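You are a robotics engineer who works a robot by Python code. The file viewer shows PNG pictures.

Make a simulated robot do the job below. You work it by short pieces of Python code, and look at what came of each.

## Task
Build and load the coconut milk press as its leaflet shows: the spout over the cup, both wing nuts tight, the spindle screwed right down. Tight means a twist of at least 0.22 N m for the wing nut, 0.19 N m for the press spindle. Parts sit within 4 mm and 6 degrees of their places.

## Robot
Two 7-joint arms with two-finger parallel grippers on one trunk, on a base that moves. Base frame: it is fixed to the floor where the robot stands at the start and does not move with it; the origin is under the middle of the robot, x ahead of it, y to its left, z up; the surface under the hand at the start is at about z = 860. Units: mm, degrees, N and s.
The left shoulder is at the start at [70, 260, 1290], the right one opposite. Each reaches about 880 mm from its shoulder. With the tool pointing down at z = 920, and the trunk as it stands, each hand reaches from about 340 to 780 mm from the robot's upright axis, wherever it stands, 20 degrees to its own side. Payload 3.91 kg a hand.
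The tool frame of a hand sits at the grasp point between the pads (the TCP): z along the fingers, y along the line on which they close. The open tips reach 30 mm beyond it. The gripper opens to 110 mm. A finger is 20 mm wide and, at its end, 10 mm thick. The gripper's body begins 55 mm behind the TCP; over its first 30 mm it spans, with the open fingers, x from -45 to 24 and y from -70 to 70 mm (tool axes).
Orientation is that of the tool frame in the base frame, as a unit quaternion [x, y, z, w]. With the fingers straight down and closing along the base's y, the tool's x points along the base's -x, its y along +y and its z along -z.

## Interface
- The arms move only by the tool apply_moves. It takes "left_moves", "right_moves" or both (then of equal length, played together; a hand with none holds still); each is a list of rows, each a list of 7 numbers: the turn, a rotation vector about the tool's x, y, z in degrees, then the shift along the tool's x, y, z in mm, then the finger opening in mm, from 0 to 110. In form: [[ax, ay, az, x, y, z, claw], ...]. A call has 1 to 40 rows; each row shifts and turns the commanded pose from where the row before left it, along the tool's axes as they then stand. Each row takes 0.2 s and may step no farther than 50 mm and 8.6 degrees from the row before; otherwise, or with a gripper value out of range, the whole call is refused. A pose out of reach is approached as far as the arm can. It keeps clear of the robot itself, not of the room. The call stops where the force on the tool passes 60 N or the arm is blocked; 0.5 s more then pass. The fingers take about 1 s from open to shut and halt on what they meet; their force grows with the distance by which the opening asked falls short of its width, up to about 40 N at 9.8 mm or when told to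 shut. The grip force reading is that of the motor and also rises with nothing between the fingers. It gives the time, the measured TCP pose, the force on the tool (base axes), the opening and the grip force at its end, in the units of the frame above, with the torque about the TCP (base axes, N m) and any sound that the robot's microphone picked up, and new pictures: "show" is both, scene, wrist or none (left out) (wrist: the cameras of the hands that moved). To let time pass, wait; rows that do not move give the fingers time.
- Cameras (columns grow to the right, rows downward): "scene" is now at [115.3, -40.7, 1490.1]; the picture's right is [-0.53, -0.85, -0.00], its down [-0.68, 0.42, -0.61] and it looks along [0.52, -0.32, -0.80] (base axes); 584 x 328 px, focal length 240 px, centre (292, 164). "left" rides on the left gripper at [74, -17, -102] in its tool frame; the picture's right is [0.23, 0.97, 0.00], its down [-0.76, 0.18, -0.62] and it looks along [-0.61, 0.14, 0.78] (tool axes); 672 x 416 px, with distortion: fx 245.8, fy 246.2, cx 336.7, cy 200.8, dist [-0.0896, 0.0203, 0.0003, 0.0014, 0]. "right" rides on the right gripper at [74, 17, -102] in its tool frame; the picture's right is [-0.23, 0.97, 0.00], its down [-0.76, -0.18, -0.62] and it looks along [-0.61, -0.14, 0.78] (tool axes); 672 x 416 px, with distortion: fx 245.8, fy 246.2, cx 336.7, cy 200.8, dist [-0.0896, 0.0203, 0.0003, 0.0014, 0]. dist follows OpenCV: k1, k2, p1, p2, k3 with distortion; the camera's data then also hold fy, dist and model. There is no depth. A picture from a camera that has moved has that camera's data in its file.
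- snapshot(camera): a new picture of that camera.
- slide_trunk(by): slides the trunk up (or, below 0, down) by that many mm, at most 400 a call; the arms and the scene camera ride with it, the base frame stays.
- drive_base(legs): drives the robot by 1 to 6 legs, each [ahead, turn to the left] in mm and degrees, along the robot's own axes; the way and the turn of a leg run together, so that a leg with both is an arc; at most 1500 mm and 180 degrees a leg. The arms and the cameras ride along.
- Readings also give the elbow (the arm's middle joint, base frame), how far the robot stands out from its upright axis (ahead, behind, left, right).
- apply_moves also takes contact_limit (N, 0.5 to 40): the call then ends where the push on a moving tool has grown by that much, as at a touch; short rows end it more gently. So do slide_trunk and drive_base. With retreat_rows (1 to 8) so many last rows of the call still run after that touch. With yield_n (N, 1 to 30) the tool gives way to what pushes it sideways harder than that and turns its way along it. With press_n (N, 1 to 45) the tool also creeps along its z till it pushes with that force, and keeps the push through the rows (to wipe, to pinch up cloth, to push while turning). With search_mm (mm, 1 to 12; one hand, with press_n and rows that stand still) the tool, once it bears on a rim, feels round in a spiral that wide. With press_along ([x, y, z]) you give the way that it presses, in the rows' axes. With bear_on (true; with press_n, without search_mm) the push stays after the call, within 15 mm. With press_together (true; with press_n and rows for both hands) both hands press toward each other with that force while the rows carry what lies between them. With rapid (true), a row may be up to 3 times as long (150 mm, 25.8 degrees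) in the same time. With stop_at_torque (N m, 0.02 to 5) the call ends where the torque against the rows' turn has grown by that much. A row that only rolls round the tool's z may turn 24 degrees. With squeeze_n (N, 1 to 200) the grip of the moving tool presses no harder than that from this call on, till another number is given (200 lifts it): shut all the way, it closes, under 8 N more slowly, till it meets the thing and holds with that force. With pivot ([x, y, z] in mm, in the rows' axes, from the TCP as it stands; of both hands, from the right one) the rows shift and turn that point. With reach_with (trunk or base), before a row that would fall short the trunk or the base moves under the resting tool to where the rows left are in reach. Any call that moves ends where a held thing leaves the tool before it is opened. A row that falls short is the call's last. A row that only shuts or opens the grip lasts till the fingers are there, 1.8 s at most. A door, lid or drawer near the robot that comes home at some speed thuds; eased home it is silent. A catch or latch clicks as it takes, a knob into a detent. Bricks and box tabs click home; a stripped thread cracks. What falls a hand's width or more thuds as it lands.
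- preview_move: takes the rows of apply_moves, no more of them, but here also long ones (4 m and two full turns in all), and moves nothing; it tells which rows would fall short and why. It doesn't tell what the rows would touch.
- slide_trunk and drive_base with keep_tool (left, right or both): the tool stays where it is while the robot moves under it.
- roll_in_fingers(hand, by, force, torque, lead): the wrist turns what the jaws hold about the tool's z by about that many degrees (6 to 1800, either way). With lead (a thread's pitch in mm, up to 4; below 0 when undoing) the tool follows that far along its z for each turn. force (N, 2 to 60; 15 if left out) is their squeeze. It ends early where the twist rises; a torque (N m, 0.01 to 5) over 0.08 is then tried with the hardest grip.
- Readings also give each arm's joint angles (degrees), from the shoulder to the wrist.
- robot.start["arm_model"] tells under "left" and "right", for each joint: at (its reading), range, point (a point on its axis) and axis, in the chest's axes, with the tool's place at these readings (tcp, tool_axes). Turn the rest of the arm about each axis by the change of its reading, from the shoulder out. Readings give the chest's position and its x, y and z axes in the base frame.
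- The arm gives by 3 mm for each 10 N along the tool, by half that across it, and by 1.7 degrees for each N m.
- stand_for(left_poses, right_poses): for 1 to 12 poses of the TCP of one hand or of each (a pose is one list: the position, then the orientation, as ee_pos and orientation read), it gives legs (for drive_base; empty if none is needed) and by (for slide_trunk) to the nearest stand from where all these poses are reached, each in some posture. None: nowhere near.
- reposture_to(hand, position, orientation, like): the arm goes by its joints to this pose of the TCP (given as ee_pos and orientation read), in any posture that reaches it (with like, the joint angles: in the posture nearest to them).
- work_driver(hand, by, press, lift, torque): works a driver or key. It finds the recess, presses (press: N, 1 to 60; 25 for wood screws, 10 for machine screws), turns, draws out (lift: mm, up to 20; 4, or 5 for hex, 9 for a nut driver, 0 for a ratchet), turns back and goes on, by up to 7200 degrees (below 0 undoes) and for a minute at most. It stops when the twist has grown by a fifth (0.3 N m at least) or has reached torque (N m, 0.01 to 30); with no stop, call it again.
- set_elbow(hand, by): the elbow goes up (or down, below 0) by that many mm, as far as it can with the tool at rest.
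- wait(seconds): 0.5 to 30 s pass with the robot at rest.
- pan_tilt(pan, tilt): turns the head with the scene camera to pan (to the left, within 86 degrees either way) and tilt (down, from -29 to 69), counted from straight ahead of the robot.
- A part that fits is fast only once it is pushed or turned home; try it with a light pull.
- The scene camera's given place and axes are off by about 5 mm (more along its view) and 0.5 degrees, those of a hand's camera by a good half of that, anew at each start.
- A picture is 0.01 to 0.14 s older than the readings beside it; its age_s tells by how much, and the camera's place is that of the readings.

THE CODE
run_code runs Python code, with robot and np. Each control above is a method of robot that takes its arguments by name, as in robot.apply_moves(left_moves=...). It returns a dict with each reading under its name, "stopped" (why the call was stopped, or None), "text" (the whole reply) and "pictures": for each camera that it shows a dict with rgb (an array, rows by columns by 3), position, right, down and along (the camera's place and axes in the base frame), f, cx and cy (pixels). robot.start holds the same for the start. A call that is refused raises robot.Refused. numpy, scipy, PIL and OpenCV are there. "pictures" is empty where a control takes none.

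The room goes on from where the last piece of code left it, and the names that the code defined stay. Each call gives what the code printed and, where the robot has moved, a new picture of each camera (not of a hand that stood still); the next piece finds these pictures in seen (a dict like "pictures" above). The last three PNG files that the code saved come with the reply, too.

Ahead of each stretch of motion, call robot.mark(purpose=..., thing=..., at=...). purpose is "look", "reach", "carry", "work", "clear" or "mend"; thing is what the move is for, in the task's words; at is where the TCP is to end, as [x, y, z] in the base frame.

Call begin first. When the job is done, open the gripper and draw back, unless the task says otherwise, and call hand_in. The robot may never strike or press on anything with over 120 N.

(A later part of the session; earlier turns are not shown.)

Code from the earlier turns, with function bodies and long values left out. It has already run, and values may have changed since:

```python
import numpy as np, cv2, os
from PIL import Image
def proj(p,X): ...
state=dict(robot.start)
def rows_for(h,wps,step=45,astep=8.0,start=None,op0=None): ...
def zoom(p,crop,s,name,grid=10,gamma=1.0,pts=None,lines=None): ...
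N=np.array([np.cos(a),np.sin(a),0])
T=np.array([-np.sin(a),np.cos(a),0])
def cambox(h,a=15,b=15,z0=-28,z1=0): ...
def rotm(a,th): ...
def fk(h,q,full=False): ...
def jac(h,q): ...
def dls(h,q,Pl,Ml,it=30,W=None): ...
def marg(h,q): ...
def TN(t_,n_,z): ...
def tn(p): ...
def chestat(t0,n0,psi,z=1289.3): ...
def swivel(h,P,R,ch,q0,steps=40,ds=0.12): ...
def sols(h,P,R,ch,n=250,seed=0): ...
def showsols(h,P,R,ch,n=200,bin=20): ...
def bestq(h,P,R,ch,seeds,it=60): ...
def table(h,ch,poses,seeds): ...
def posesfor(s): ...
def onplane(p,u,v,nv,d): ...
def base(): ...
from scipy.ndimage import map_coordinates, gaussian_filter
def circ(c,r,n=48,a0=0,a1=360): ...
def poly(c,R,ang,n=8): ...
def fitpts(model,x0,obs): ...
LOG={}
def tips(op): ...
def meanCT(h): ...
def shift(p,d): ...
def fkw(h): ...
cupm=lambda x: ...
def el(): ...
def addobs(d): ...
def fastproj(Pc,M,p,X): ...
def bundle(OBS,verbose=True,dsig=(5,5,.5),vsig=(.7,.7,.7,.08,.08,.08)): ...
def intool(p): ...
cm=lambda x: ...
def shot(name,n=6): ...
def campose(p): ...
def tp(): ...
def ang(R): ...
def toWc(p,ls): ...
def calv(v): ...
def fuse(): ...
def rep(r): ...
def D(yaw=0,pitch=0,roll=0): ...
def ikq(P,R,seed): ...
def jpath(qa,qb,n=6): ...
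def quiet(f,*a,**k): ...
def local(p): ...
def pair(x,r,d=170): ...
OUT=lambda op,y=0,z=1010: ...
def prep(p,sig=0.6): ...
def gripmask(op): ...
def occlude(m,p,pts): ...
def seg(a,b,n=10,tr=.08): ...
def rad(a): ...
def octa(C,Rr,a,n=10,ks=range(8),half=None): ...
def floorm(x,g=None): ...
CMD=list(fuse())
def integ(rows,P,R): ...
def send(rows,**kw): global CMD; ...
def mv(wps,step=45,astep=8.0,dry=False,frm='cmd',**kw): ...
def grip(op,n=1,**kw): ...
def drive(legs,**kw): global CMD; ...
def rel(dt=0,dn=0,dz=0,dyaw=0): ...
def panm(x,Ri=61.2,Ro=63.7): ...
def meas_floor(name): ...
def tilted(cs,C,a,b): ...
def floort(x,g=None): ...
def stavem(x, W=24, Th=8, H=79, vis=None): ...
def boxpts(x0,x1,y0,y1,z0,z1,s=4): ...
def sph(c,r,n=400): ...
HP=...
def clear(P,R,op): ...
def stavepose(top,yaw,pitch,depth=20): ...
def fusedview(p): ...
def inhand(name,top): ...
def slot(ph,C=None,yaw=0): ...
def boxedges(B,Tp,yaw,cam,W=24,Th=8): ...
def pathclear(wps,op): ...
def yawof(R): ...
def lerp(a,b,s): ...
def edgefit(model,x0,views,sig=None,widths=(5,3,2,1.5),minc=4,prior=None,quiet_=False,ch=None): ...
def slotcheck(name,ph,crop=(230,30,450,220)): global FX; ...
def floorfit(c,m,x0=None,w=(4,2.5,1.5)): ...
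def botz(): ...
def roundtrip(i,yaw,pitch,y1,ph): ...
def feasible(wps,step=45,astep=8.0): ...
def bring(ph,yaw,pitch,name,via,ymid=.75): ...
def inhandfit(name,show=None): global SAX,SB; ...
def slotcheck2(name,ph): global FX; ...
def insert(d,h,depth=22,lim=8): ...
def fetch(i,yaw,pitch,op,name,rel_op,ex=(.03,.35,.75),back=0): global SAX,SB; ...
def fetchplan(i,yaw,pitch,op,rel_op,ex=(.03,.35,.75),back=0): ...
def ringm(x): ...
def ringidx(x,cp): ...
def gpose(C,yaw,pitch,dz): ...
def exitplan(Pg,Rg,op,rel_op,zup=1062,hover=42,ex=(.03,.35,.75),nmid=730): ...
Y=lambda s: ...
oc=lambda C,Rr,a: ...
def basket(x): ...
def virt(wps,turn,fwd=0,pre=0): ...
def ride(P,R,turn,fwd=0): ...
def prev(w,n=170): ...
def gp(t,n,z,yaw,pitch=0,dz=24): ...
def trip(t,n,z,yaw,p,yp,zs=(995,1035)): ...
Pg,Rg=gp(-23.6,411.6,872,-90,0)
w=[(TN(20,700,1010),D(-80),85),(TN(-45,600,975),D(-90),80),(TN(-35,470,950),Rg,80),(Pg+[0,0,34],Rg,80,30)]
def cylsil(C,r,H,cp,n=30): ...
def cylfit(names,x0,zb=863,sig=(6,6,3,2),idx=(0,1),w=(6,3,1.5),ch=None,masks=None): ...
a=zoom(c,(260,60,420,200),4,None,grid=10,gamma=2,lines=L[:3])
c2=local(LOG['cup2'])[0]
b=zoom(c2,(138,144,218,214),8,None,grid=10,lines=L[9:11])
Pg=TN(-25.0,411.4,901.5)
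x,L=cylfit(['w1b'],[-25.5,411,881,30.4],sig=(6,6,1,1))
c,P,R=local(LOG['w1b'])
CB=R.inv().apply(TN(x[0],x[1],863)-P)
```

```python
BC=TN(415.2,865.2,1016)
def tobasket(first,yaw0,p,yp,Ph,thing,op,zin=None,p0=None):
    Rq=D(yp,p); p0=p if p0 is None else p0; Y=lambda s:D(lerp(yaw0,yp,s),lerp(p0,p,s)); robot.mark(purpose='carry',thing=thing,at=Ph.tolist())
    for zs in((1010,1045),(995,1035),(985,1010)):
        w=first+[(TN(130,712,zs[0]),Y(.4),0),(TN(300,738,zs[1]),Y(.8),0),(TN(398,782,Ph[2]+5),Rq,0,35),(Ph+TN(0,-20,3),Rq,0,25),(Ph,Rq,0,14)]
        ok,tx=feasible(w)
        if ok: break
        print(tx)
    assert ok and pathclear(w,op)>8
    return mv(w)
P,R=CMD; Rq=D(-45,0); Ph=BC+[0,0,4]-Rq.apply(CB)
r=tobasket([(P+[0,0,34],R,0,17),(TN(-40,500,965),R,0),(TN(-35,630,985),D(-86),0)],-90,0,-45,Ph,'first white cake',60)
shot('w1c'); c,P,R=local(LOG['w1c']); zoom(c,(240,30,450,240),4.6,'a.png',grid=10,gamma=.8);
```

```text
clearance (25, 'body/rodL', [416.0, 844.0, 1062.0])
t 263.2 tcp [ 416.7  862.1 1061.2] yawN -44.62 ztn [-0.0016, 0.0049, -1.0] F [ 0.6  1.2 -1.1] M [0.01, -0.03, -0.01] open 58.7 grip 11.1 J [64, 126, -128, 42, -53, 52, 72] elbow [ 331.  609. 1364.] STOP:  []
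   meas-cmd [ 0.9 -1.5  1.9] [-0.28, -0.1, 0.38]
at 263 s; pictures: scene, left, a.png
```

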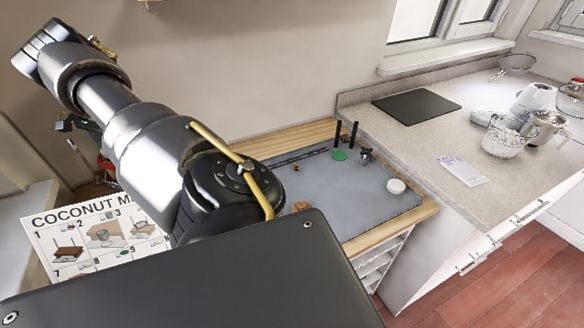

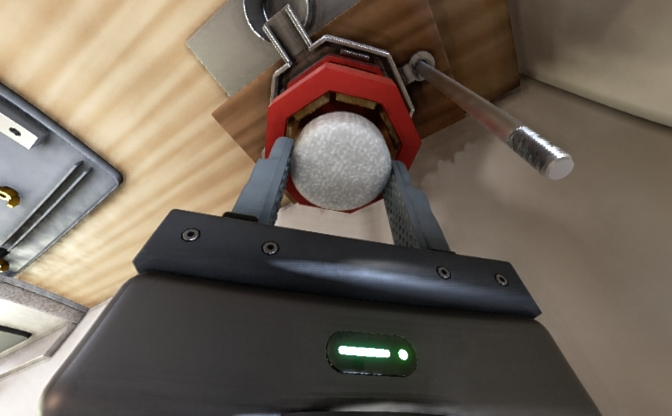

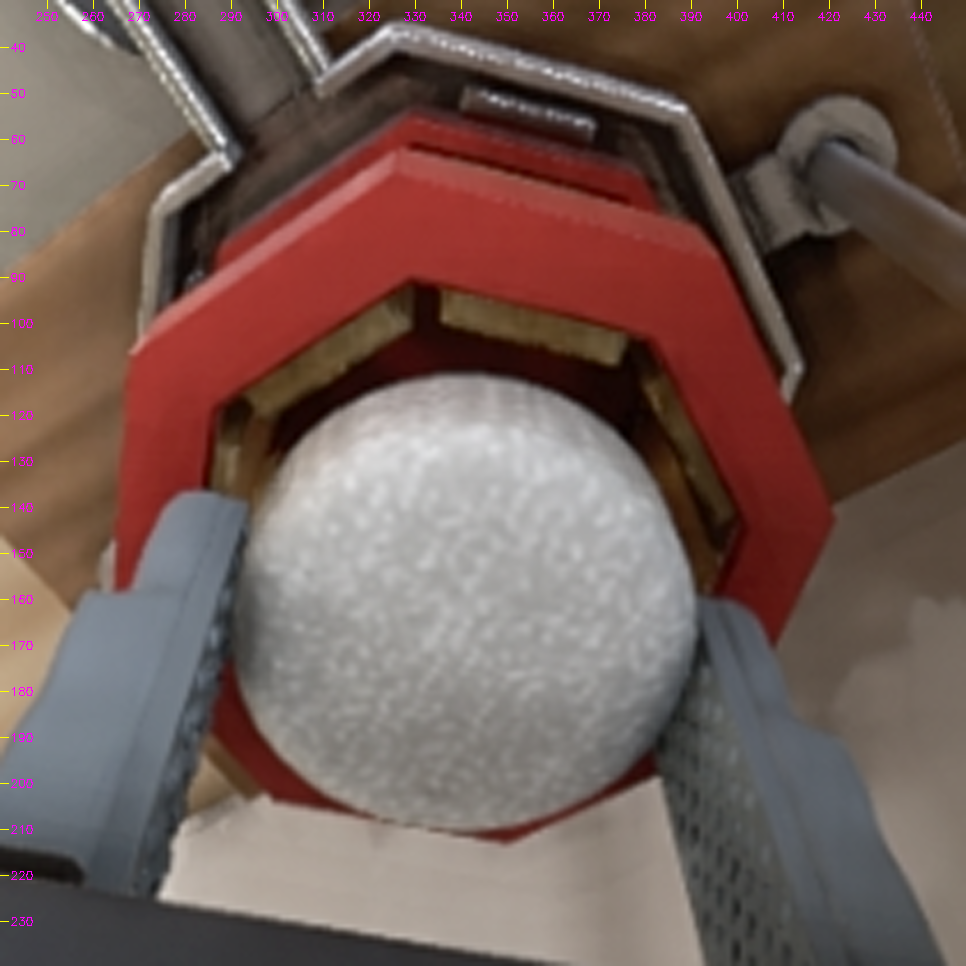

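```python
def ringcheck(name,B,r,H,show=True):
    c,P,R=local(LOG[name]); Bw=P+R.apply(B); m=occlude(gripmask(LOG[name]['open']),c,np.vstack([circ(Bw,r+1.5,40),circ(Bw+[0,0,H],r+1.5,40)]))
    x0=[*tn(BC),0,51,38.1,16.5,4]; idx=ringidx(x0,c['position'])
    x=edgefit(ringm,x0,[(c,m,idx)],sig=[3,3,1.5,1,.1,.3,.7,1],widths=(4,2.5,1.5),ch=[1,-.5,-.5]); d=TN(*x[:3])-Bw
    print('ring - part',tn(d),'tips above ring %.1f'%(P[2]-30-x[2]))
    if show: zoom(c,(240,30,450,240),4,'a.png',grid=10,gamma=.8,lines=[ringm(x)[i] for i in idx]+cylsil(Bw+[0,0,H],r,H,c['position']))
    return d*[1,1,0],P[2]-30-x[2]
CB[1]=0.3
d,h=ringcheck('w1c',CB,30.5,18)
```

```text
edgefit [416.2, 864.15, 1015.41, 0.01, 50.97, 38.32, 16.85, 4.0] sd [0.14, 0.17, 0.48, 0.39, 0.1, 0.14, 0.63, 1.0] n 84 med 0.16 in 0.96
ring - part [ 0.4  0.6 -6.5] tips above ring 15.8
at 263 s; pictures: a.png
```

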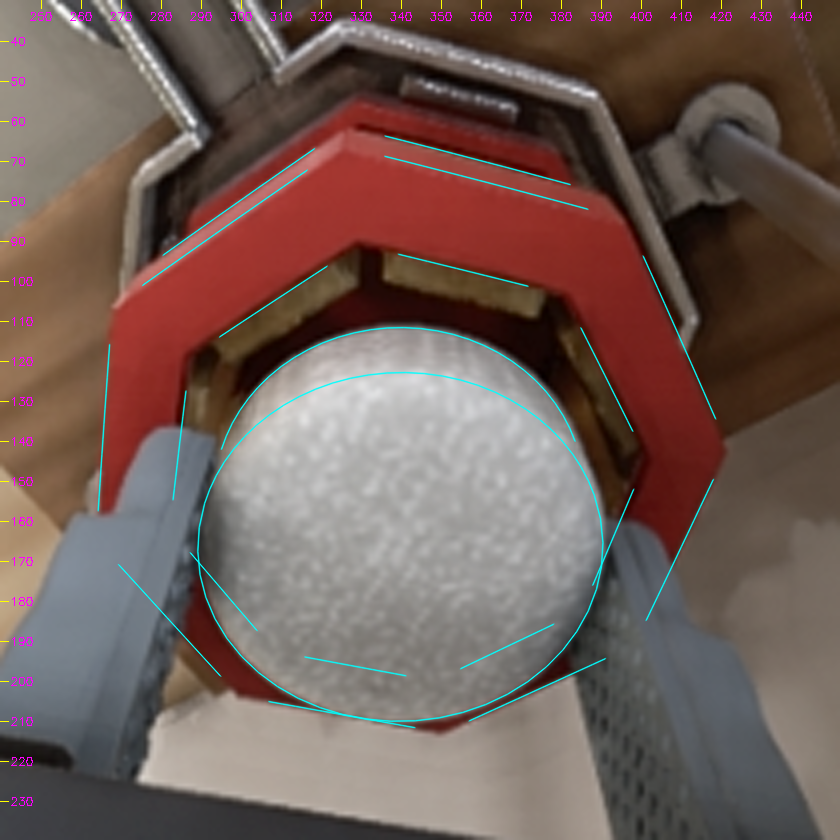

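```python
robot.mark(purpose='carry',thing='first white cake',at=(CMD[0]+d-[0,0,h-2]).tolist())
r=mv([(CMD[0]+d-[0,0,h-2],CMD[1],0,7)],contact_limit=5)
robot.mark(purpose='clear',thing='first white cake',at=CMD[0].tolist())
r=grip(72); print(r.get('sound'),r['text'][-300:])
shot('w1d'); c,P,R=local(LOG['w1d']); zoom(c,(240,30,450,240),4.6,'a.png',grid=10,gamma=.7);
```

```text
t 264.6 tcp [ 416.7  861.6 1047.2] yawN -44.60 ztn [-0.002, 0.0043, -1.0] F [-0.2  0.4  0.5] M [0.02, 0.0, -0.02] open 58.7 grip 11.2 J [67, 125, -129, 42, -53, 50, 72] elbow [ 331.  607. 1350.] STOP: stopped in row 2 (left hand): the force on the tool changed by as much as was asked; the commanded pose now li []
   meas-cmd [ 0.6 -2.5 -0.1] [-0.25, -0.12, 0.4]
t 265.1 tcp [ 416.7  861.6 1047.2] yawN -44.60 ztn [-0.0019, 0.0042, -1.0] F [-0.3  0.   0.2] M [0.0, 0.01, 0.01] open 71.7 grip 0.2 J [67, 125, -129, 42, -53, 50, 72] elbow [ 333.  613. 1354.] STOP:  []
   meas-cmd [ 0.6 -2.5 -0.1] [-0.24, -0.11, 0.4]
None runk travel left (down, up): [-801.0, 139.0]
robot x, y, heading: [126.4, 252.5, -120.5]
stands out: [459.0, 295.0, 874.0, 620.0]
chest position: [129.4, 252.5, 1291.4]
chest axes: [[-0.5064, -0.8623, 0.0], [0.8623, -0.5064, -0.0001], [0.0, -0.0001, 1.0]]
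head pan, tilt: [69.9, 42.0]
stops so far: 1
at 265 s; pictures: scene, left, a.png
```

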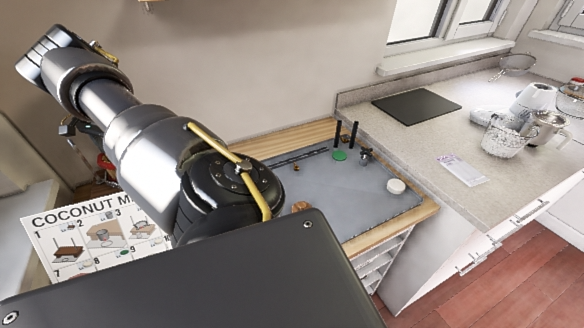

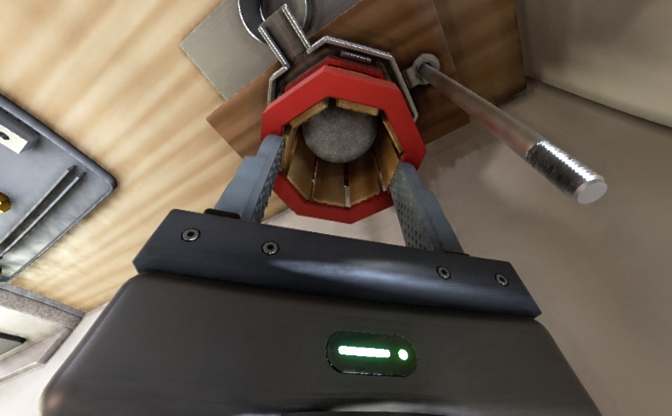

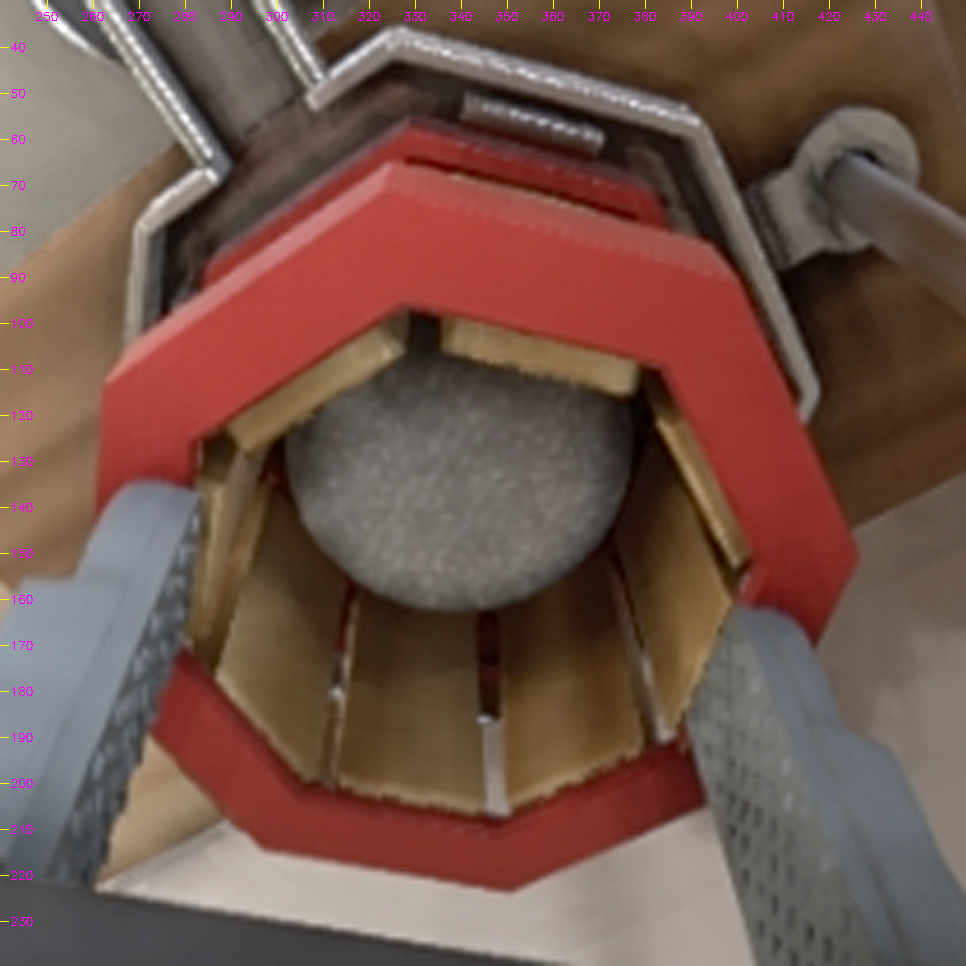

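```python
def inbasket(name,z,r,H,ch=None):
    c,P,R=local(LOG[name]); x0=[*tn(BC),0,51,38.1,16.5,4]; idx=ringidx(x0,c['position']); m=gripmask(LOG[name]['open'])
    x=edgefit(ringm,x0,[(c,m,idx)],sig=[3,3,1.5,1,.1,.3,.7,1],widths=(4,2.5,1.5),ch=[1,-.5,-.5],quiet_=True)
    h=np.zeros_like(m); cv2.fillConvexPoly(h,np.round(proj(c,oc(TN(x[0],x[1],x[2]-4),35,x[3]))).astype(np.int32),1)
    mod=lambda y:cylsil(TN(*y[:3]),r,H,c['position'],50)
    y=edgefit(mod,[x[0],x[1],z],[(c,m&h,[0])],sig=[4,4,2],widths=(5,3,1.5),ch=ch); print('ring',np.round(x[:4],1),'part-ring',np.round(y[:2]-x[:2],1),'top z %.1f'%y[2])
    zoom(c,(260,60,420,220),5,'a.png',grid=10,gamma=.7,lines=mod(y)[:1]); return x,y
inbasket('w1d',967,30.3,18);
GR,L=cylfit(['s6b','s7a','cup2','cup3'],[-328.9,678.1,871,30],ch=[-.5,1,-.5])
c2=local(LOG['s6b'])[0]; zoom(c2,(220,70,310,150),8,'b.png',grid=10,lines=L[:3]);
```

```text
edgefit [416.93, 861.68, 964.6] sd [0.34, 0.59, 1.03] n 44 med 0.16 in 1.00
ring [ 416.4  864.8 1013.3   -0.2] part-ring [ 0.5 -3.1] top z 964.6
edgefit [-330.23, 678.65, 871.81, 29.72] sd [0.33, 0.13, 0.41, 0.22] n 120 med 0.25 in 0.97
at 265 s; pictures: a.png, b.png
```

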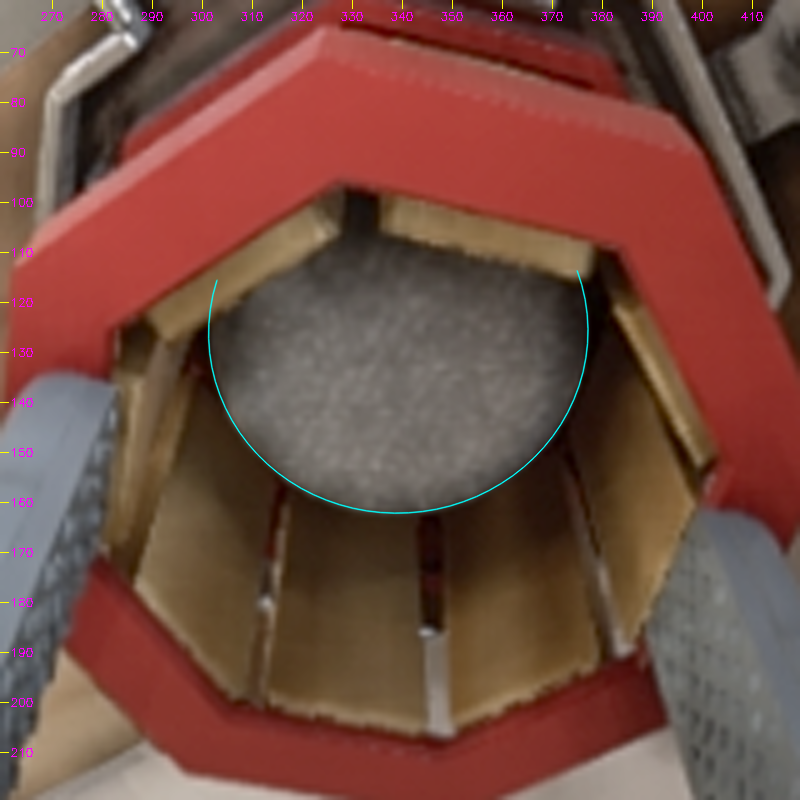

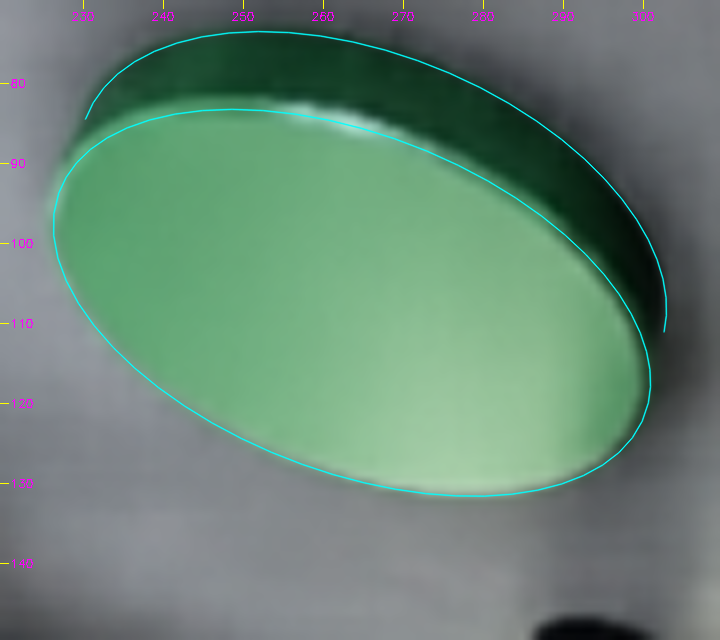

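```python
print({k:(np.round(g.min(0)).tolist(),np.round(g.max(0)).tolist()) for k,g in HP.items()})
OBS=dict(sl1=(-411.1,707.2,9,991),sl2=(-354.2,739.7,9,991),spin=(-387.1,599.2,35,934),wn2=(-408.7,749.9,25,890))
def clear2(P,R,op,obs=None,k=3):
    parts=dict(HP); parts['fing']=np.vstack([boxpts(-10,10,*sorted((s*op/2,s*(op/2+15))),-55,30) for s in(-1,1)]); out=[]
    for nm,g in parts.items():
        W=R.apply(g)+P; w=np.stack([W@T,W@N,W[:,2]],1)
        for o,(t,n,r_,z) in (OBS if obs is None else obs).items(): out.append((np.hypot(np.maximum(np.hypot(w[:,0]-t,w[:,1]-n)-r_,0),np.maximum(w[:,2]-z,0)).min(),nm+'/'+o))
    return [(round(a),b) for a,b in sorted(out)[:k]]
def pathclear2(wps,op,obs=None):
    best=(999,)
    for P,R in integ(rows_for('left',wps,12,4,start=CMD),*CMD):
        if P@T<0:
            k=clear2(P,R,op,obs)[0]
            if k[0]<best[0]: best=(*k,np.round(tn(P)).tolist())
    print('tray clearance',best); return best[0]
def leave(z=1060,op=76): P,R=CMD; return [(TN(*tn(P)[:2],z),R,op,14),(TN(395,780,z),R,op,40),(TN(280,735,1035),R,op)]
for yaw in(-30,-45,-60):
    for p in(10,15,20):
        Pg,Rg=gp(-330.2,678.6,868,yaw,p,26.5); Pp,Rq=gp(416,864.5,1022,-25,p,26.5)
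        w=leave()+[(TN(-100,690,975),D(yaw,p*.7),76),(Pg+TN(25,-15,40),Rg,76),(Pg,Rg,76),(Pg+TN(10,-10,35),Rg,0),(TN(-100,690,975),Rg,0),(TN(130,712,1005),D(lerp(yaw,-25,.4),p),0),(TN(300,738,1040),D(lerp(yaw,-25,.8),p),0),(TN(398,782,1062),Rq,0),(Pp,Rq,0)]
        print(yaw,p,clear2(Pg,Rg,76,k=2),clear(Pp,Rq,72)[:2],prev(w,100))
```

```text
{'body': ([-22.0, -61.0, -112.0], [24.0, 61.0, -55.0]), 'lump': ([-45.0, -35.0, -112.0], [-22.0, 35.0, -57.0]), 'flange': ([-46.0, -46.0, -150.0], [46.0, 46.0, -115.0]), 'wrist': ([-65.0, -65.0, -255.0], [65.0, 65.0, -125.0]), 'cam': ([60.0, -35.0, -127.0], [98.0, -2.0, -95.0]), 'brk': ([22.0, -24.0, -143.0], [80.0, 1.0, -104.0])}
-30 10 [(5, 'fing/spin'), (10, 'body/spin')] [(10, 'body/rodL'), (21, 'fing/rodL')] ok
-30 15 [(3, 'fing/spin'), (7, 'body/spin')] [(10, 'body/rodL'), (20, 'fing/rodL')] ok
-30 20 [(1, 'fing/spin'), (2, 'body/spin')] [(10, 'body/rodL'), (20, 'fing/rodL')] ok
-45 10 [(8, 'fing/spin'), (12, 'body/spin')] [(10, 'body/rodL'), (21, 'fing/rodL')] ok
-45 15 [(8, 'fing/spin'), (10, 'body/spin')] [(10, 'body/rodL'), (20, 'fing/rodL')] ok
-45 20 [(8, 'fing/spin'), (10, 'body/spin')] [(10, 'body/rodL'), (20, 'fing/rodL')] ok
-60 10 [(9, 'fing/spin'), (13, 'lump/sl2')] [(10, 'body/rodL'), (21, 'fing/rodL')] ok
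-60 15 [(9, 'fing/spin'), (17, 'body/spin')] [(10, 'body/rodL'), (20, 'fing/rodL')] ok
-60 20 [(9, 'fing/spin'), (18, 'body/spin')] [(10, 'body/rodL'), (20, 'fing/rodL')] ok
at 265 s; pictures: scene
```

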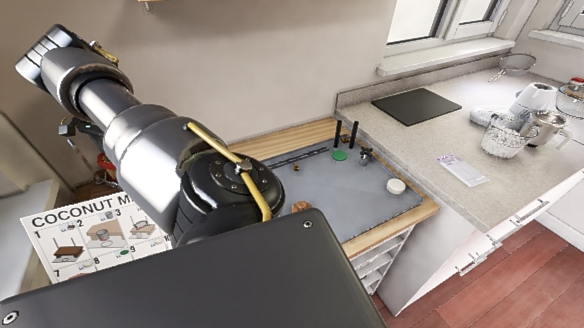

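```python
yaw,p=-60,15
Pg,Rg=gp(-330.2,678.6,868,yaw,p,26.5)
for yp in(-5,-15,-70,-90): print(yp,clear(*gp(416,864.5,1022,yp,p,26.5),72))
robot.mark(purpose='reach',thing='green disc',at=Pg.tolist())
w=leave(op=72)+[(TN(-100,690,975),D(yaw,p*.7),72),(Pg+TN(45,-12,42),Rg,72),(Pg+TN(6,-2,20),Rg,72,22)]
assert pathclear(w,72)>8 and pathclear2(w,72)>8
r=mv(w); shot('gr1'); c,P,R=local(LOG['gr1']); x,L=cylfit(['gr1'],GR,sig=(5,5,.5,.3),ch=[-.5,1,-.5])
zoom(c,(260,80,440,230),5,'a.png',grid=10,gamma=.8,lines=L);
```

```text
-5 [(17, 'body/rodL'), (23, 'body/rodR'), (26, 'fing/rodL')]
-15 [(14, 'body/rodL'), (24, 'fing/rodL'), (29, 'body/rodR')]
-70 [(25, 'body/rodL'), (41, 'fing/rodL'), (46, 'body/wall')]
-90 [(31, 'body/rodL'), (33, 'cam/rodL'), (37, 'brk/rodL')]
clearance (29, 'body/rodL', [409.0, 836.0, 1060.0])
tray clearance (13, 'fing/spin', [-318.0, 673.0, 914.0])
t 270.5 tcp [-317.2  673.5  915.8] yawN -59.86 ztn [-0.2248, 0.1311, -0.9655] F [ 0.3  0.4 -0.3] M [0.02, -0.01, 0.01] open 71.7 grip 0.1 J [70, 64, -83, 46, -62, -4, 109] elbow [ -43.  569. 1232.] STOP:  []
   meas-cmd [1.1 0.4 2.2] [-0.07, -0.06, 0.15]
edgefit [-329.34, 680.11, 871.7, 29.7] sd [0.19, 0.17, 0.36, 0.15] n 60 med 0.12 in 1.00
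at 270 s; pictures: scene, left, a.png
```

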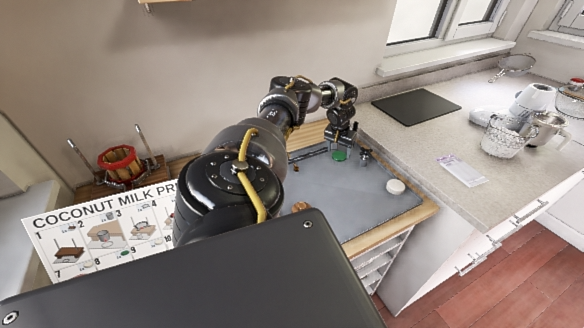

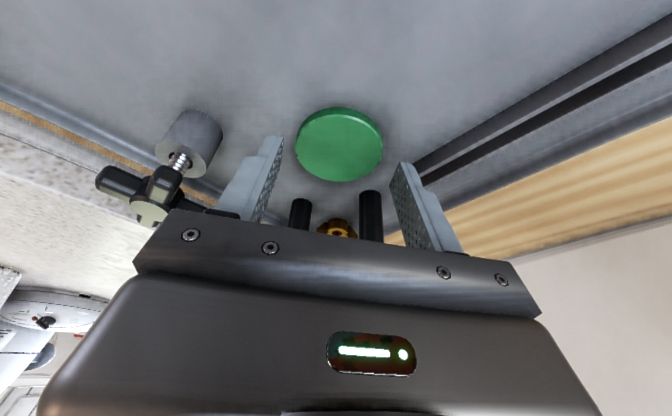

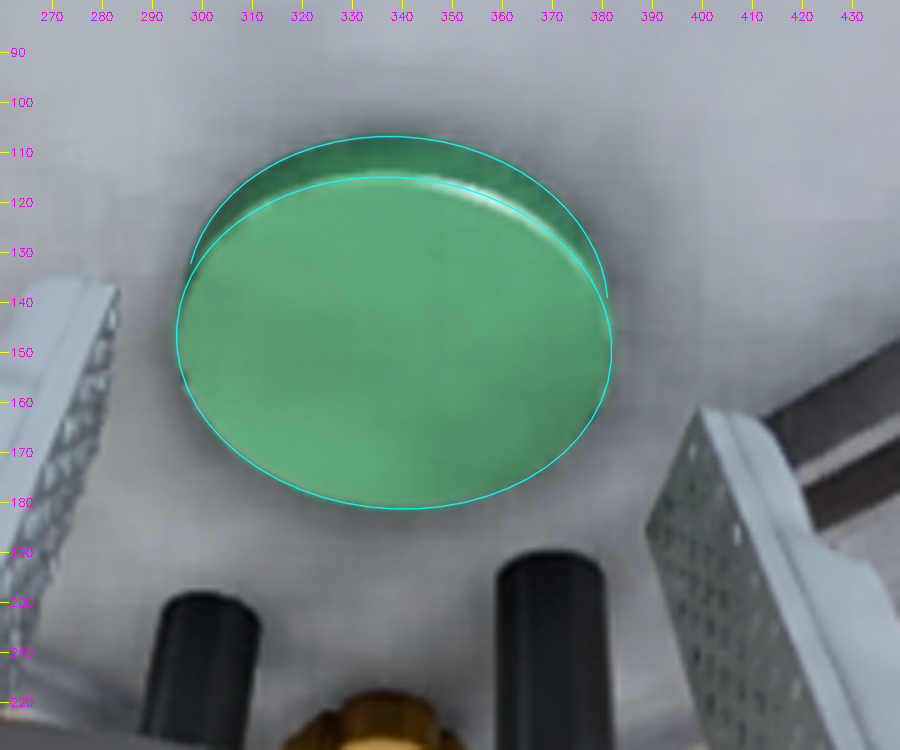

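```python
Pg=TN(-329.3,680.1,868)-Rg.apply([3,0,28])
r=mv([(Pg-TN(.8,.3,1),Rg,70,11)],contact_limit=5)
P,R=fuse(); print('lowest corner',(P+R.apply([10,0,30]))[2])
```

```text
t 272.3 tcp [-326.2  676.9  895.7] yawN -59.95 ztn [-0.2266, 0.1334, -0.9648] F [-0.3 -0.7  0.4] M [0.03, -0.01, -0.05] open 71.7 grip 0.1 J [68, 60, -84, 39, -59, -1, 106] elbow [ -57.  553. 1218.] STOP:  []
   meas-cmd [ 0.2 -0.7  0.9] [-0.22, -0.16, 0.08]
lowest corner 864.1337113988014
at 272 s; pictures: scene, left
```

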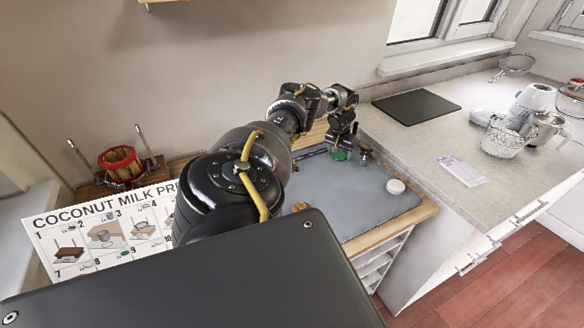

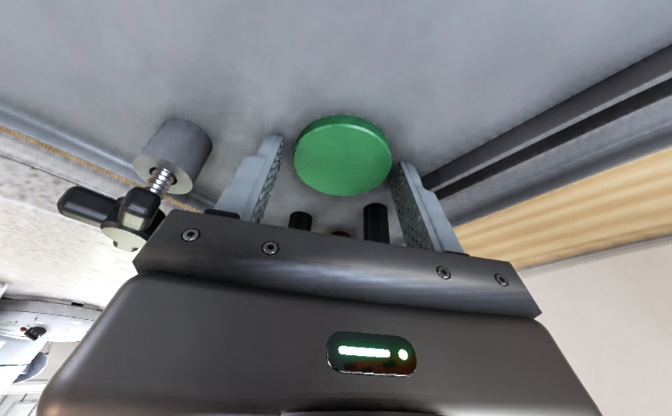

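```python
shot('gr2'); grip(0,squeeze_n=14); shot('gr3'); x,L=cylfit(['gr3'],[-329.3,680.1,871.7,29.7],sig=(5,5,.5,.3),ch=[-.5,1,-.5])
c,P,R=local(LOG['gr3']); CB=R.inv().apply(TN(x[0],x[1],863)-P); print(CB)
assert 56<state['left_gripper'] <62 if 'left_gripper' in state else True
BC=TN(416.2,864.6,1016); P,R=CMD; Rq=D(-65,15); Ph=BC+[0,0,9]-Rq.apply(CB)
r=tobasket([(P+TN(8,-3,28),R,0,14),(P+TN(60,-8,55),R,0),(TN(-100,690,980),R,0)],-60,15,-65,Ph,'green disc',60)
shot('gr4'); d,h=ringcheck('gr4',CB,29.7,8.7)
```

```text
t 273.8 tcp [-325.4  676.7  896.7] yawN -59.91 ztn [-0.2259, 0.1332, -0.965] F [ 0.1 -0.4  0.6] M [-0.02, 0.01, -0.01] open 58.9 grip 11.8 J [68, 60, -84, 39, -59, -1, 106] elbow [ -55.  555. 1218.] STOP:  []
   meas-cmd [ 1.  -1.   1.9] [-0.19, -0.12, 0.12]
edgefit [-330.06, 679.64, 871.8, 29.82] sd [0.21, 0.19, 0.35, 0.18] n 44 med 0.11 in 1.00
[ 3.5  0.2 34. ]
clearance (20, 'body/rodL', [421.0, 842.0, 1062.0])
t 279.8 tcp [ 422.3  860.1 1058.5] yawN -64.63 ztn [-0.2353, 0.1106, -0.9656] F [ 0.2  0.8 -1.1] M [0.02, 0.02, 0.02] open 58.9 grip 11.8 J [64, 135, -135, 54, -16, 55, 76] elbow [ 383.  578. 1383.] STOP:  []
   meas-cmd [ 1.2 -2.1 -0.3] [0.01, -0.08, 0.36]
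edgefit [415.57, 863.36, 1014.13, 0.14, 50.93, 38.66, 16.42, 4.0] sd [0.21, 0.17, 0.41, 0.34, 0.1, 0.13, 0.37, 1.0] n 94 med 0.15 in 0.98
ring - part [ -1.8   0.8 -10.6] tips above ring 14.3
at 280 s; pictures: scene, left, a.png
```

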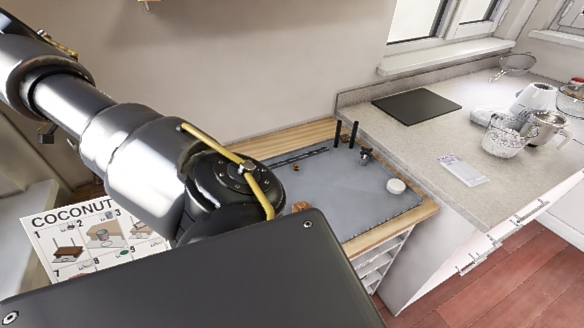

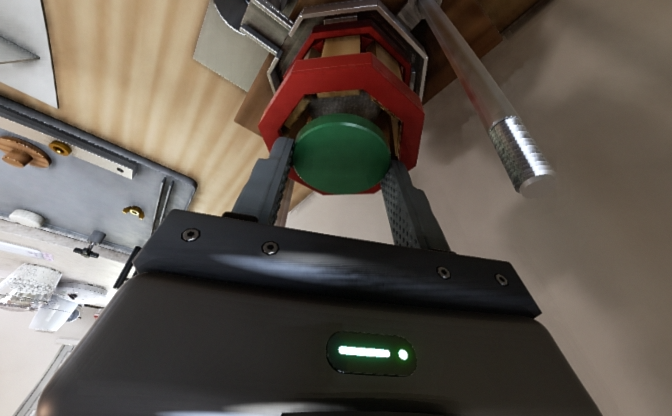

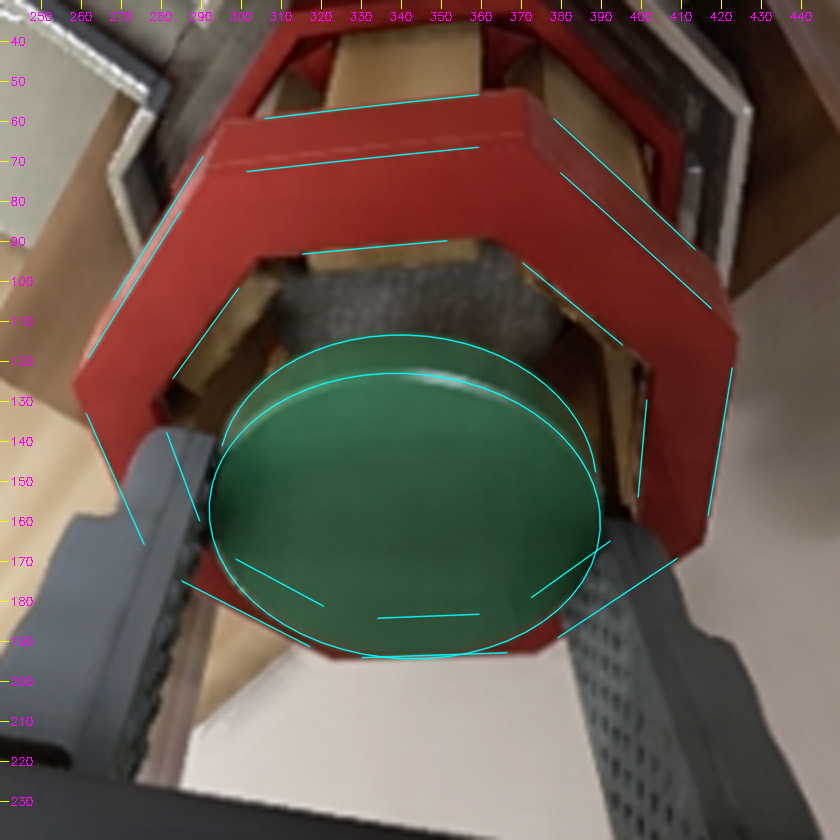

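```python
P1=CMD[0]+TN(-1.9,1.6,-8); robot.mark(purpose='carry',thing='green disc',at=P1.tolist())
r=mv([(P1,CMD[1],0,5)],contact_limit=5); shot('gr5'); d,h=ringcheck('gr5',CB,29.7,8.7,show=False)
if np.linalg.norm(d)<1.6:
    robot.mark(purpose='clear',thing='green disc',at=CMD[0].tolist())
    r=grip(72); shot('gr6'); inbasket('gr6',976,29.7,8,ch=[-.5,1,-.5])
```

```text
t 280.6 tcp [ 420.3  860.5 1050.9] yawN -64.57 ztn [-0.2345, 0.1108, -0.9658] F [-0.6  0.1 -0.7] M [-0.01, -0.01, -0.05] open 58.9 grip 11.6 J [65, 135, -136, 54, -16, 55, 75] elbow [ 380.  578. 1380.] STOP:  []
   meas-cmd [ 1.2 -3.2  0.1] [0.02, -0.05, 0.43]
edgefit [414.86, 862.82, 1014.69, 0.09, 50.95, 38.58, 16.47, 4.0] sd [0.2, 0.16, 0.3, 0.31, 0.1, 0.12, 0.34, 1.0] n 116 med 0.12 in 0.99
ring - part [-0.6 -0.2 -2.4] tips above ring 6.2
t 281.4 tcp [ 420.2  860.6 1050.7] yawN -64.57 ztn [-0.2333, 0.1102, -0.9661] F [0.6 0.4 1. ] M [-0.01, 0.01, 0.04] open 71.9 grip 0.0 J [65, 134, -136, 54, -16, 55, 75] elbow [ 380.  578. 1380.] STOP:  []
   meas-cmd [ 1.1 -3.2 -0. ] [0.05, 0.03, 0.42]
edgefit [413.08, 864.48, 977.59] sd [1.05, 0.81, 1.34] n 32 med 0.19 in 1.00
ring [ 415.   862.8 1014.9    0.1] part-ring [-1.9  1.7] top z 977.6
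at 281 s; pictures: scene, left, a.png
```

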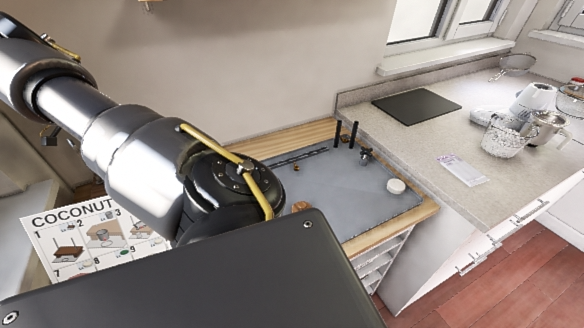

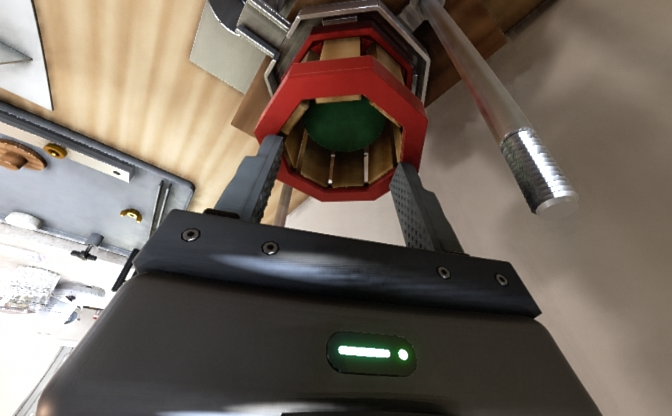

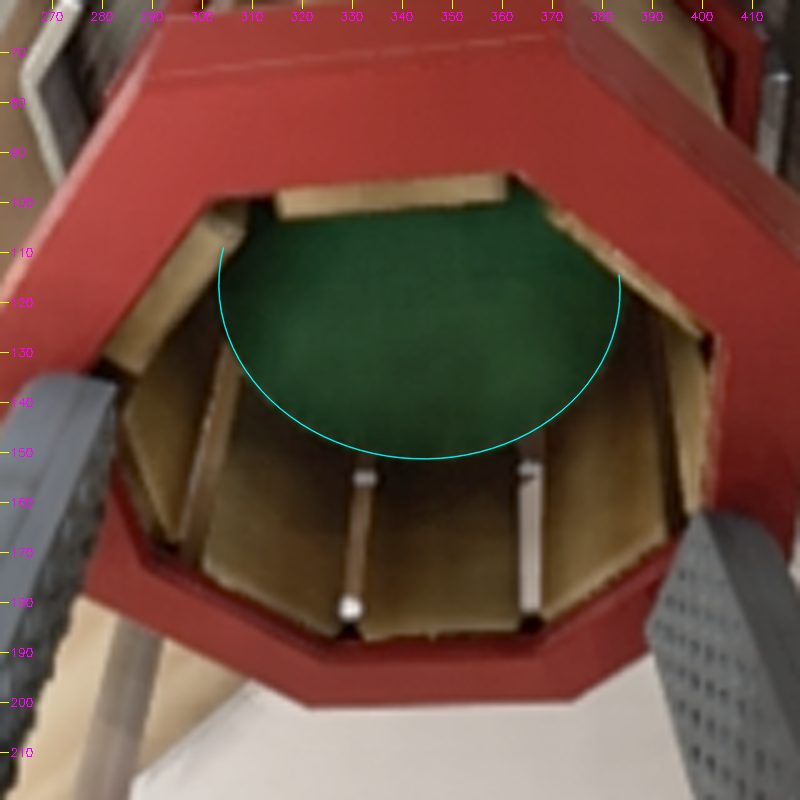

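```python
Pg,Rg=TN(-403,441.6,901),D(-90,0)
robot.mark(purpose='reach',thing='second white cake',at=Pg.tolist())
for p in(0,5):
    Pg,Rg=gp(-403,441.6,877,-90,p,24)
    w=leave(op=76)[:2]+[(TN(280,735,1035),D(-68,12),76),(TN(-20,690,990),D(-80,6),78),(TN(-290,500,960),Rg,80),(Pg+[0,0,28],Rg,80,30)]
    print(p,prev(w+[(Pg,Rg,80)]))
    if prev(w+[(Pg,Rg,80)])=='ok' and feasible(w)[0]: break
assert pathclear(w,76)>8 and pathclear2(w,80)>8
r=mv(w); shot('w2a'); c,P,R=local(LOG['w2a']); x,L=cylfit(['w2a'],[-403,441.6,882,30.3],sig=(6,6,1,.3))
zoom(c,(260,60,440,220),5,'a.png',grid=10,gamma=1.5,lines=L);
```

```text
0 ok
clearance (25, 'body/rodL', [411.0, 836.0, 1060.0])
tray clearance (45, 'fing/spin', [-335.0, 477.0, 948.0])
t 287.8 tcp [-403.3  442.1  929.5] yawN -89.61 ztn [-0.0021, -0.0012, -1.0] F [ 0.4 -0.6 -0.2] M [0.02, -0.03, -0.02] open 79.8 grip 0.0 J [85, 32, -114, 31, -72, 20, 100] elbow [-173.  400. 1249.] STOP:  []
   meas-cmd [-0.3  0.5  0.5] [0.07, -0.12, 0.39]
edgefit [-404.06, 444.14, 881.48, 30.19] sd [0.24, 0.15, 0.65, 0.18] n 57 med 0.14 in 0.95
at 288 s; pictures: scene, left, a.png
```

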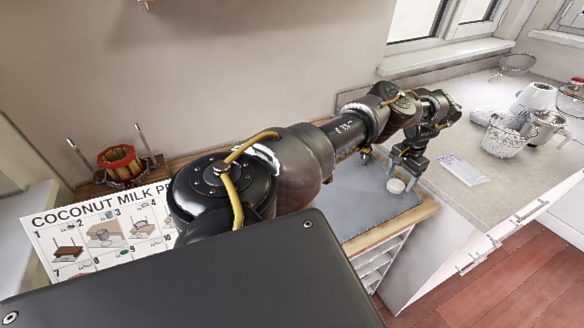

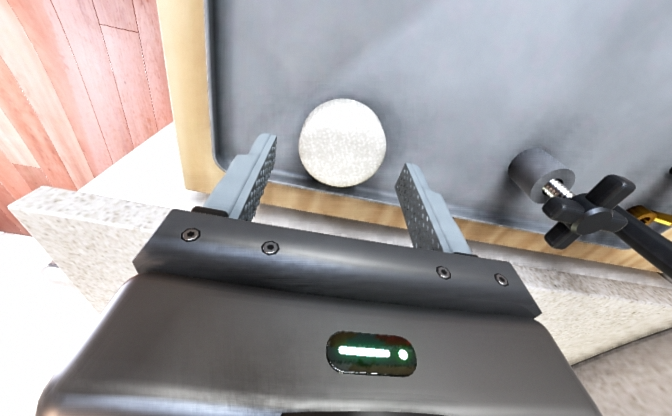

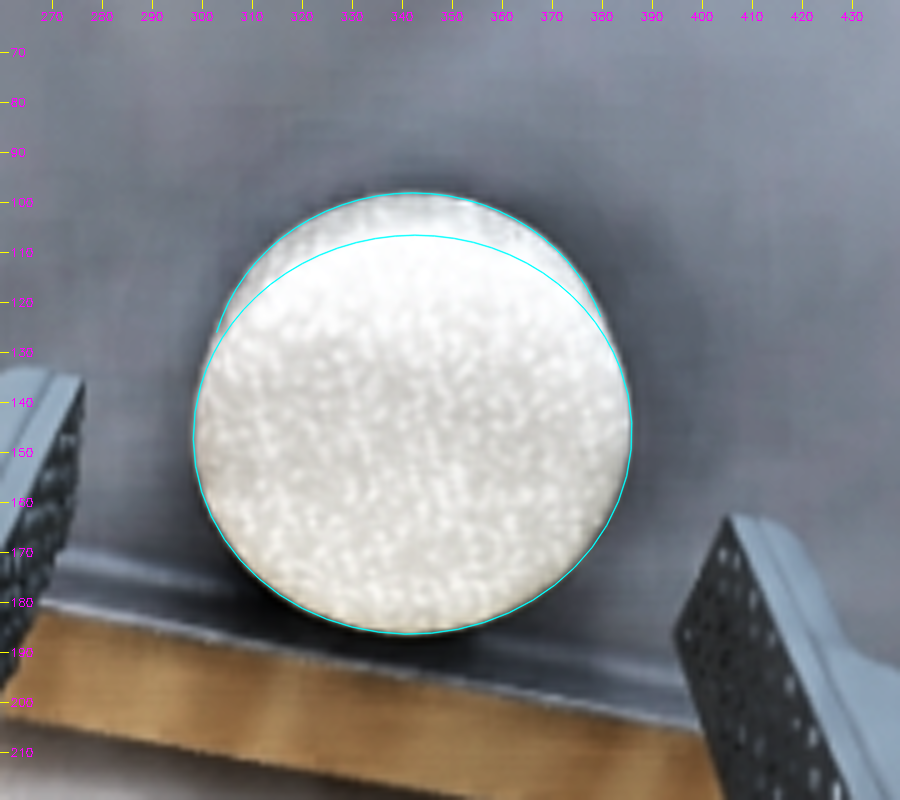

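```python
Pg=TN(-404.2,443.8,901.5)
r=mv([(Pg,D(-90.3),74,14)],contact_limit=8); assert not r['stopped']
grip(0,squeeze_n=12); shot('w2b'); x,L=cylfit(['w2b'],[-404,444,881.3,30.3],sig=(6,6,.5,.3))
c,P,R=local(LOG['w2b']); CB=R.inv().apply(TN(x[0],x[1],863)-P); print('bottom centre in tool',CB); CB[1]=.3
assert 56<LOG['w2b']['open']<62
BC=TN(415.0,866.0,1016); P,R=CMD; Rq=D(-45,0); Ph=BC+[0,0,4]-Rq.apply(CB)
r=tobasket([(P+[0,0,30],R,0,15),(TN(-300,500,965),R,0),(TN(-60,660,990),D(-82),0)],-90,0,-45,Ph,'second white cake',60)
shot('w2c'); d,h=ringcheck('w2c',CB,30.3,18.3)
```

```text
t 289.4 tcp [-405.6  443.9  902.4] yawN -90.12 ztn [-0.0003, -0.0008, -1.0] F [-0.2 -0.6  1. ] M [-0.03, 0.0, 0.0] open 73.7 grip 0.1 J [82, 28, -121, 25, -67, 28, 101] elbow [-175.  384. 1226.] STOP:  []
   meas-cmd [-1.4  0.1  0.9] [0.05, -0.02, 0.18]
t 290.9 tcp [-405.6  444.2  902.8] yawN -90.12 ztn [-0.0006, 0.0003, -1.0] F [ 0.3 -0.1 -0.1] M [0.0, 0.01, 0.0] open 59.1 grip 10.7 J [82, 28, -120, 24, -67, 27, 101] elbow [-175.  379. 1226.] STOP:  []
   meas-cmd [-1.4  0.4  1.3] [-0.02, -0.04, 0.18]
edgefit [-405.6, 444.93, 881.43, 30.54] sd [0.2, 0.15, 0.41, 0.16] n 44 med 0.10 in 1.00
bottom centre in tool [ 0.   0.7 39.8]
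clearance (26, 'body/rodL', [415.0, 846.0, 1063.0])
t 297.5 tcp [ 413.4  863.3 1061.6] yawN -44.88 ztn [-0.0013, 0.004, -1.0] F [-0.1 -0.9 -0.5] M [-0.01, 0.03, 0.0] open 59.1 grip 10.4 J [67, 125, -127, 39, -58, 51, 67] elbow [ 326.  617. 1356.] STOP:  []
   meas-cmd [-1.4 -2.5  1.7] [-0.23, -0.07, 0.12]
edgefit [415.72, 865.1, 1015.03, -0.61, 51.01, 37.85, 16.23, 4.0] sd [0.14, 0.23, 0.81, 0.47, 0.1, 0.19, 0.68, 1.0] n 46 med 0.29 in 0.93
ring - part [ 2.1  1.5 -6.7] tips above ring 16.5
at 298 s; pictures: scene, left, a.png
```

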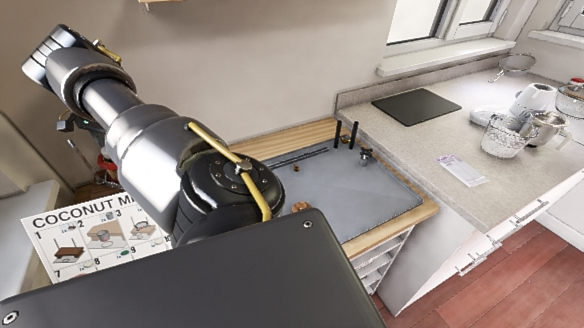

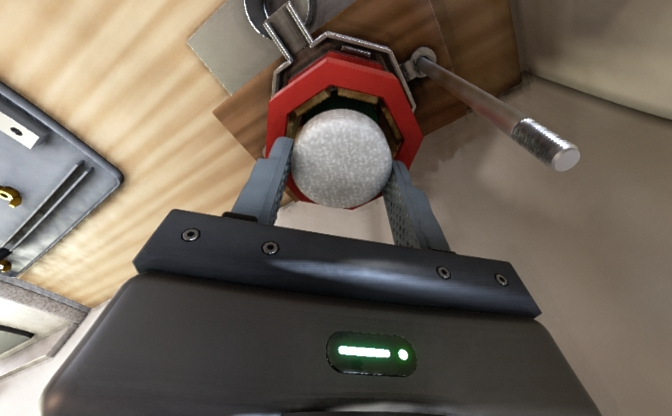

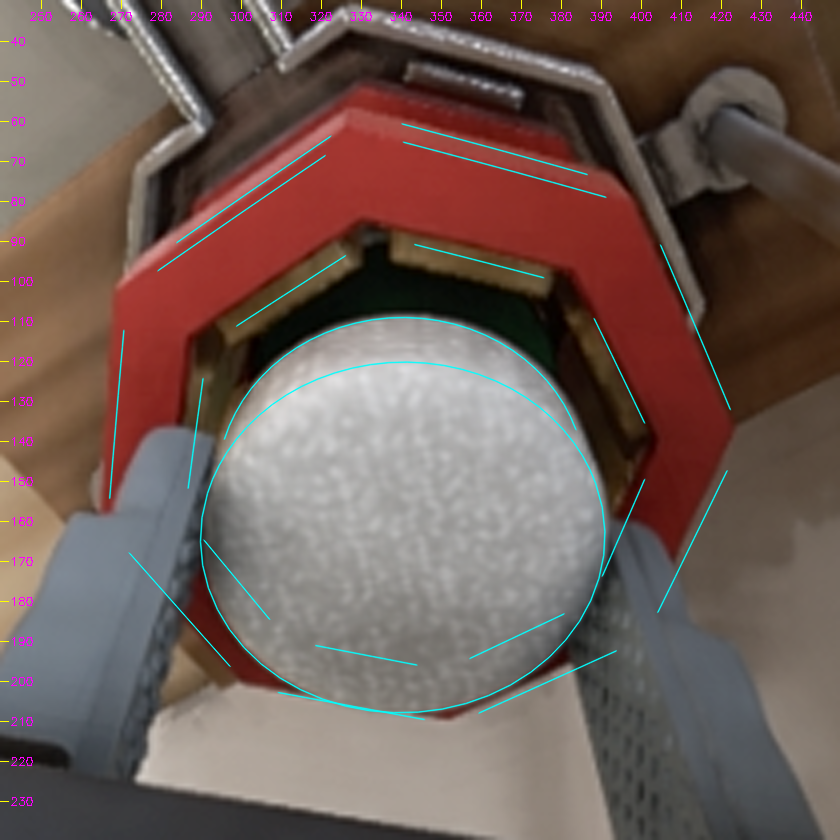

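```python
def ringfit(c,m):
    best=None; im=prep(c)@np.array([1,-.5,-.5])
    for dt in(-3,0,3):
        for dn in(-3,0,3):
            x0=[*(tn(BC)+[dt,dn,-1]),0,51,38.3,16.5,4]; idx=ringidx(x0,c['position'])
            x=edgefit(ringm,x0,[(c,m,idx)],sig=[4,4,1.5,1,.1,.3,.7,1],widths=(4,2.5,1.5),ch=[1,-.5,-.5],quiet_=True)
            sc=0
            for i in idx:
                uv=proj(c,ringm(x)[i]); tg=uv[-1]-uv[0]; nr=np.array([-tg[1],tg[0]])/np.linalg.norm(tg); ok=m[np.round(uv[:,1]).astype(int).clip(0,415),np.round(uv[:,0]).astype(int).clip(0,671)]>0
                f=lambda q:map_coordinates(im,[q[:,1],q[:,0]],order=1,mode='nearest'); sc+=(np.abs(f(uv+nr*.7)-f(uv-nr*.7))*ok).sum()
            if best is None or sc>best[0]: best=(sc,x,idx)
    print('ring',np.round(best[1],2)); return best[1:]
def ringcheck(name,B,r,H,show=True):
    c,P,R=local(LOG[name]); Bw=P+R.apply(B); m=occlude(gripmask(LOG[name]['open']),c,np.vstack([circ(Bw,r+1.5,40),circ(Bw+[0,0,H],r+1.5,40)]))
    x,idx=ringfit(c,m); d=TN(*x[:3])-Bw
    print('ring - part',tn(d),'tips above ring %.1f'%(P[2]-30-x[2]))
    if show: zoom(c,(240,30,450,240),4,'a.png',grid=10,gamma=.8,lines=[ringm(x)[i] for i in idx]+cylsil(Bw+[0,0,H],r,H,c['position']))
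    return d*[1,1,0],P[2]-30-x[2]
d,h=ringcheck('w2c',CB,30.3,18.3)
```

```text
ring [ 415.   863.5 1014.7    0.1   51.    38.5   16.9    4. ]
ring - part [ 1.4 -0.2 -7. ] tips above ring 16.9
at 298 s; pictures: a.png
```

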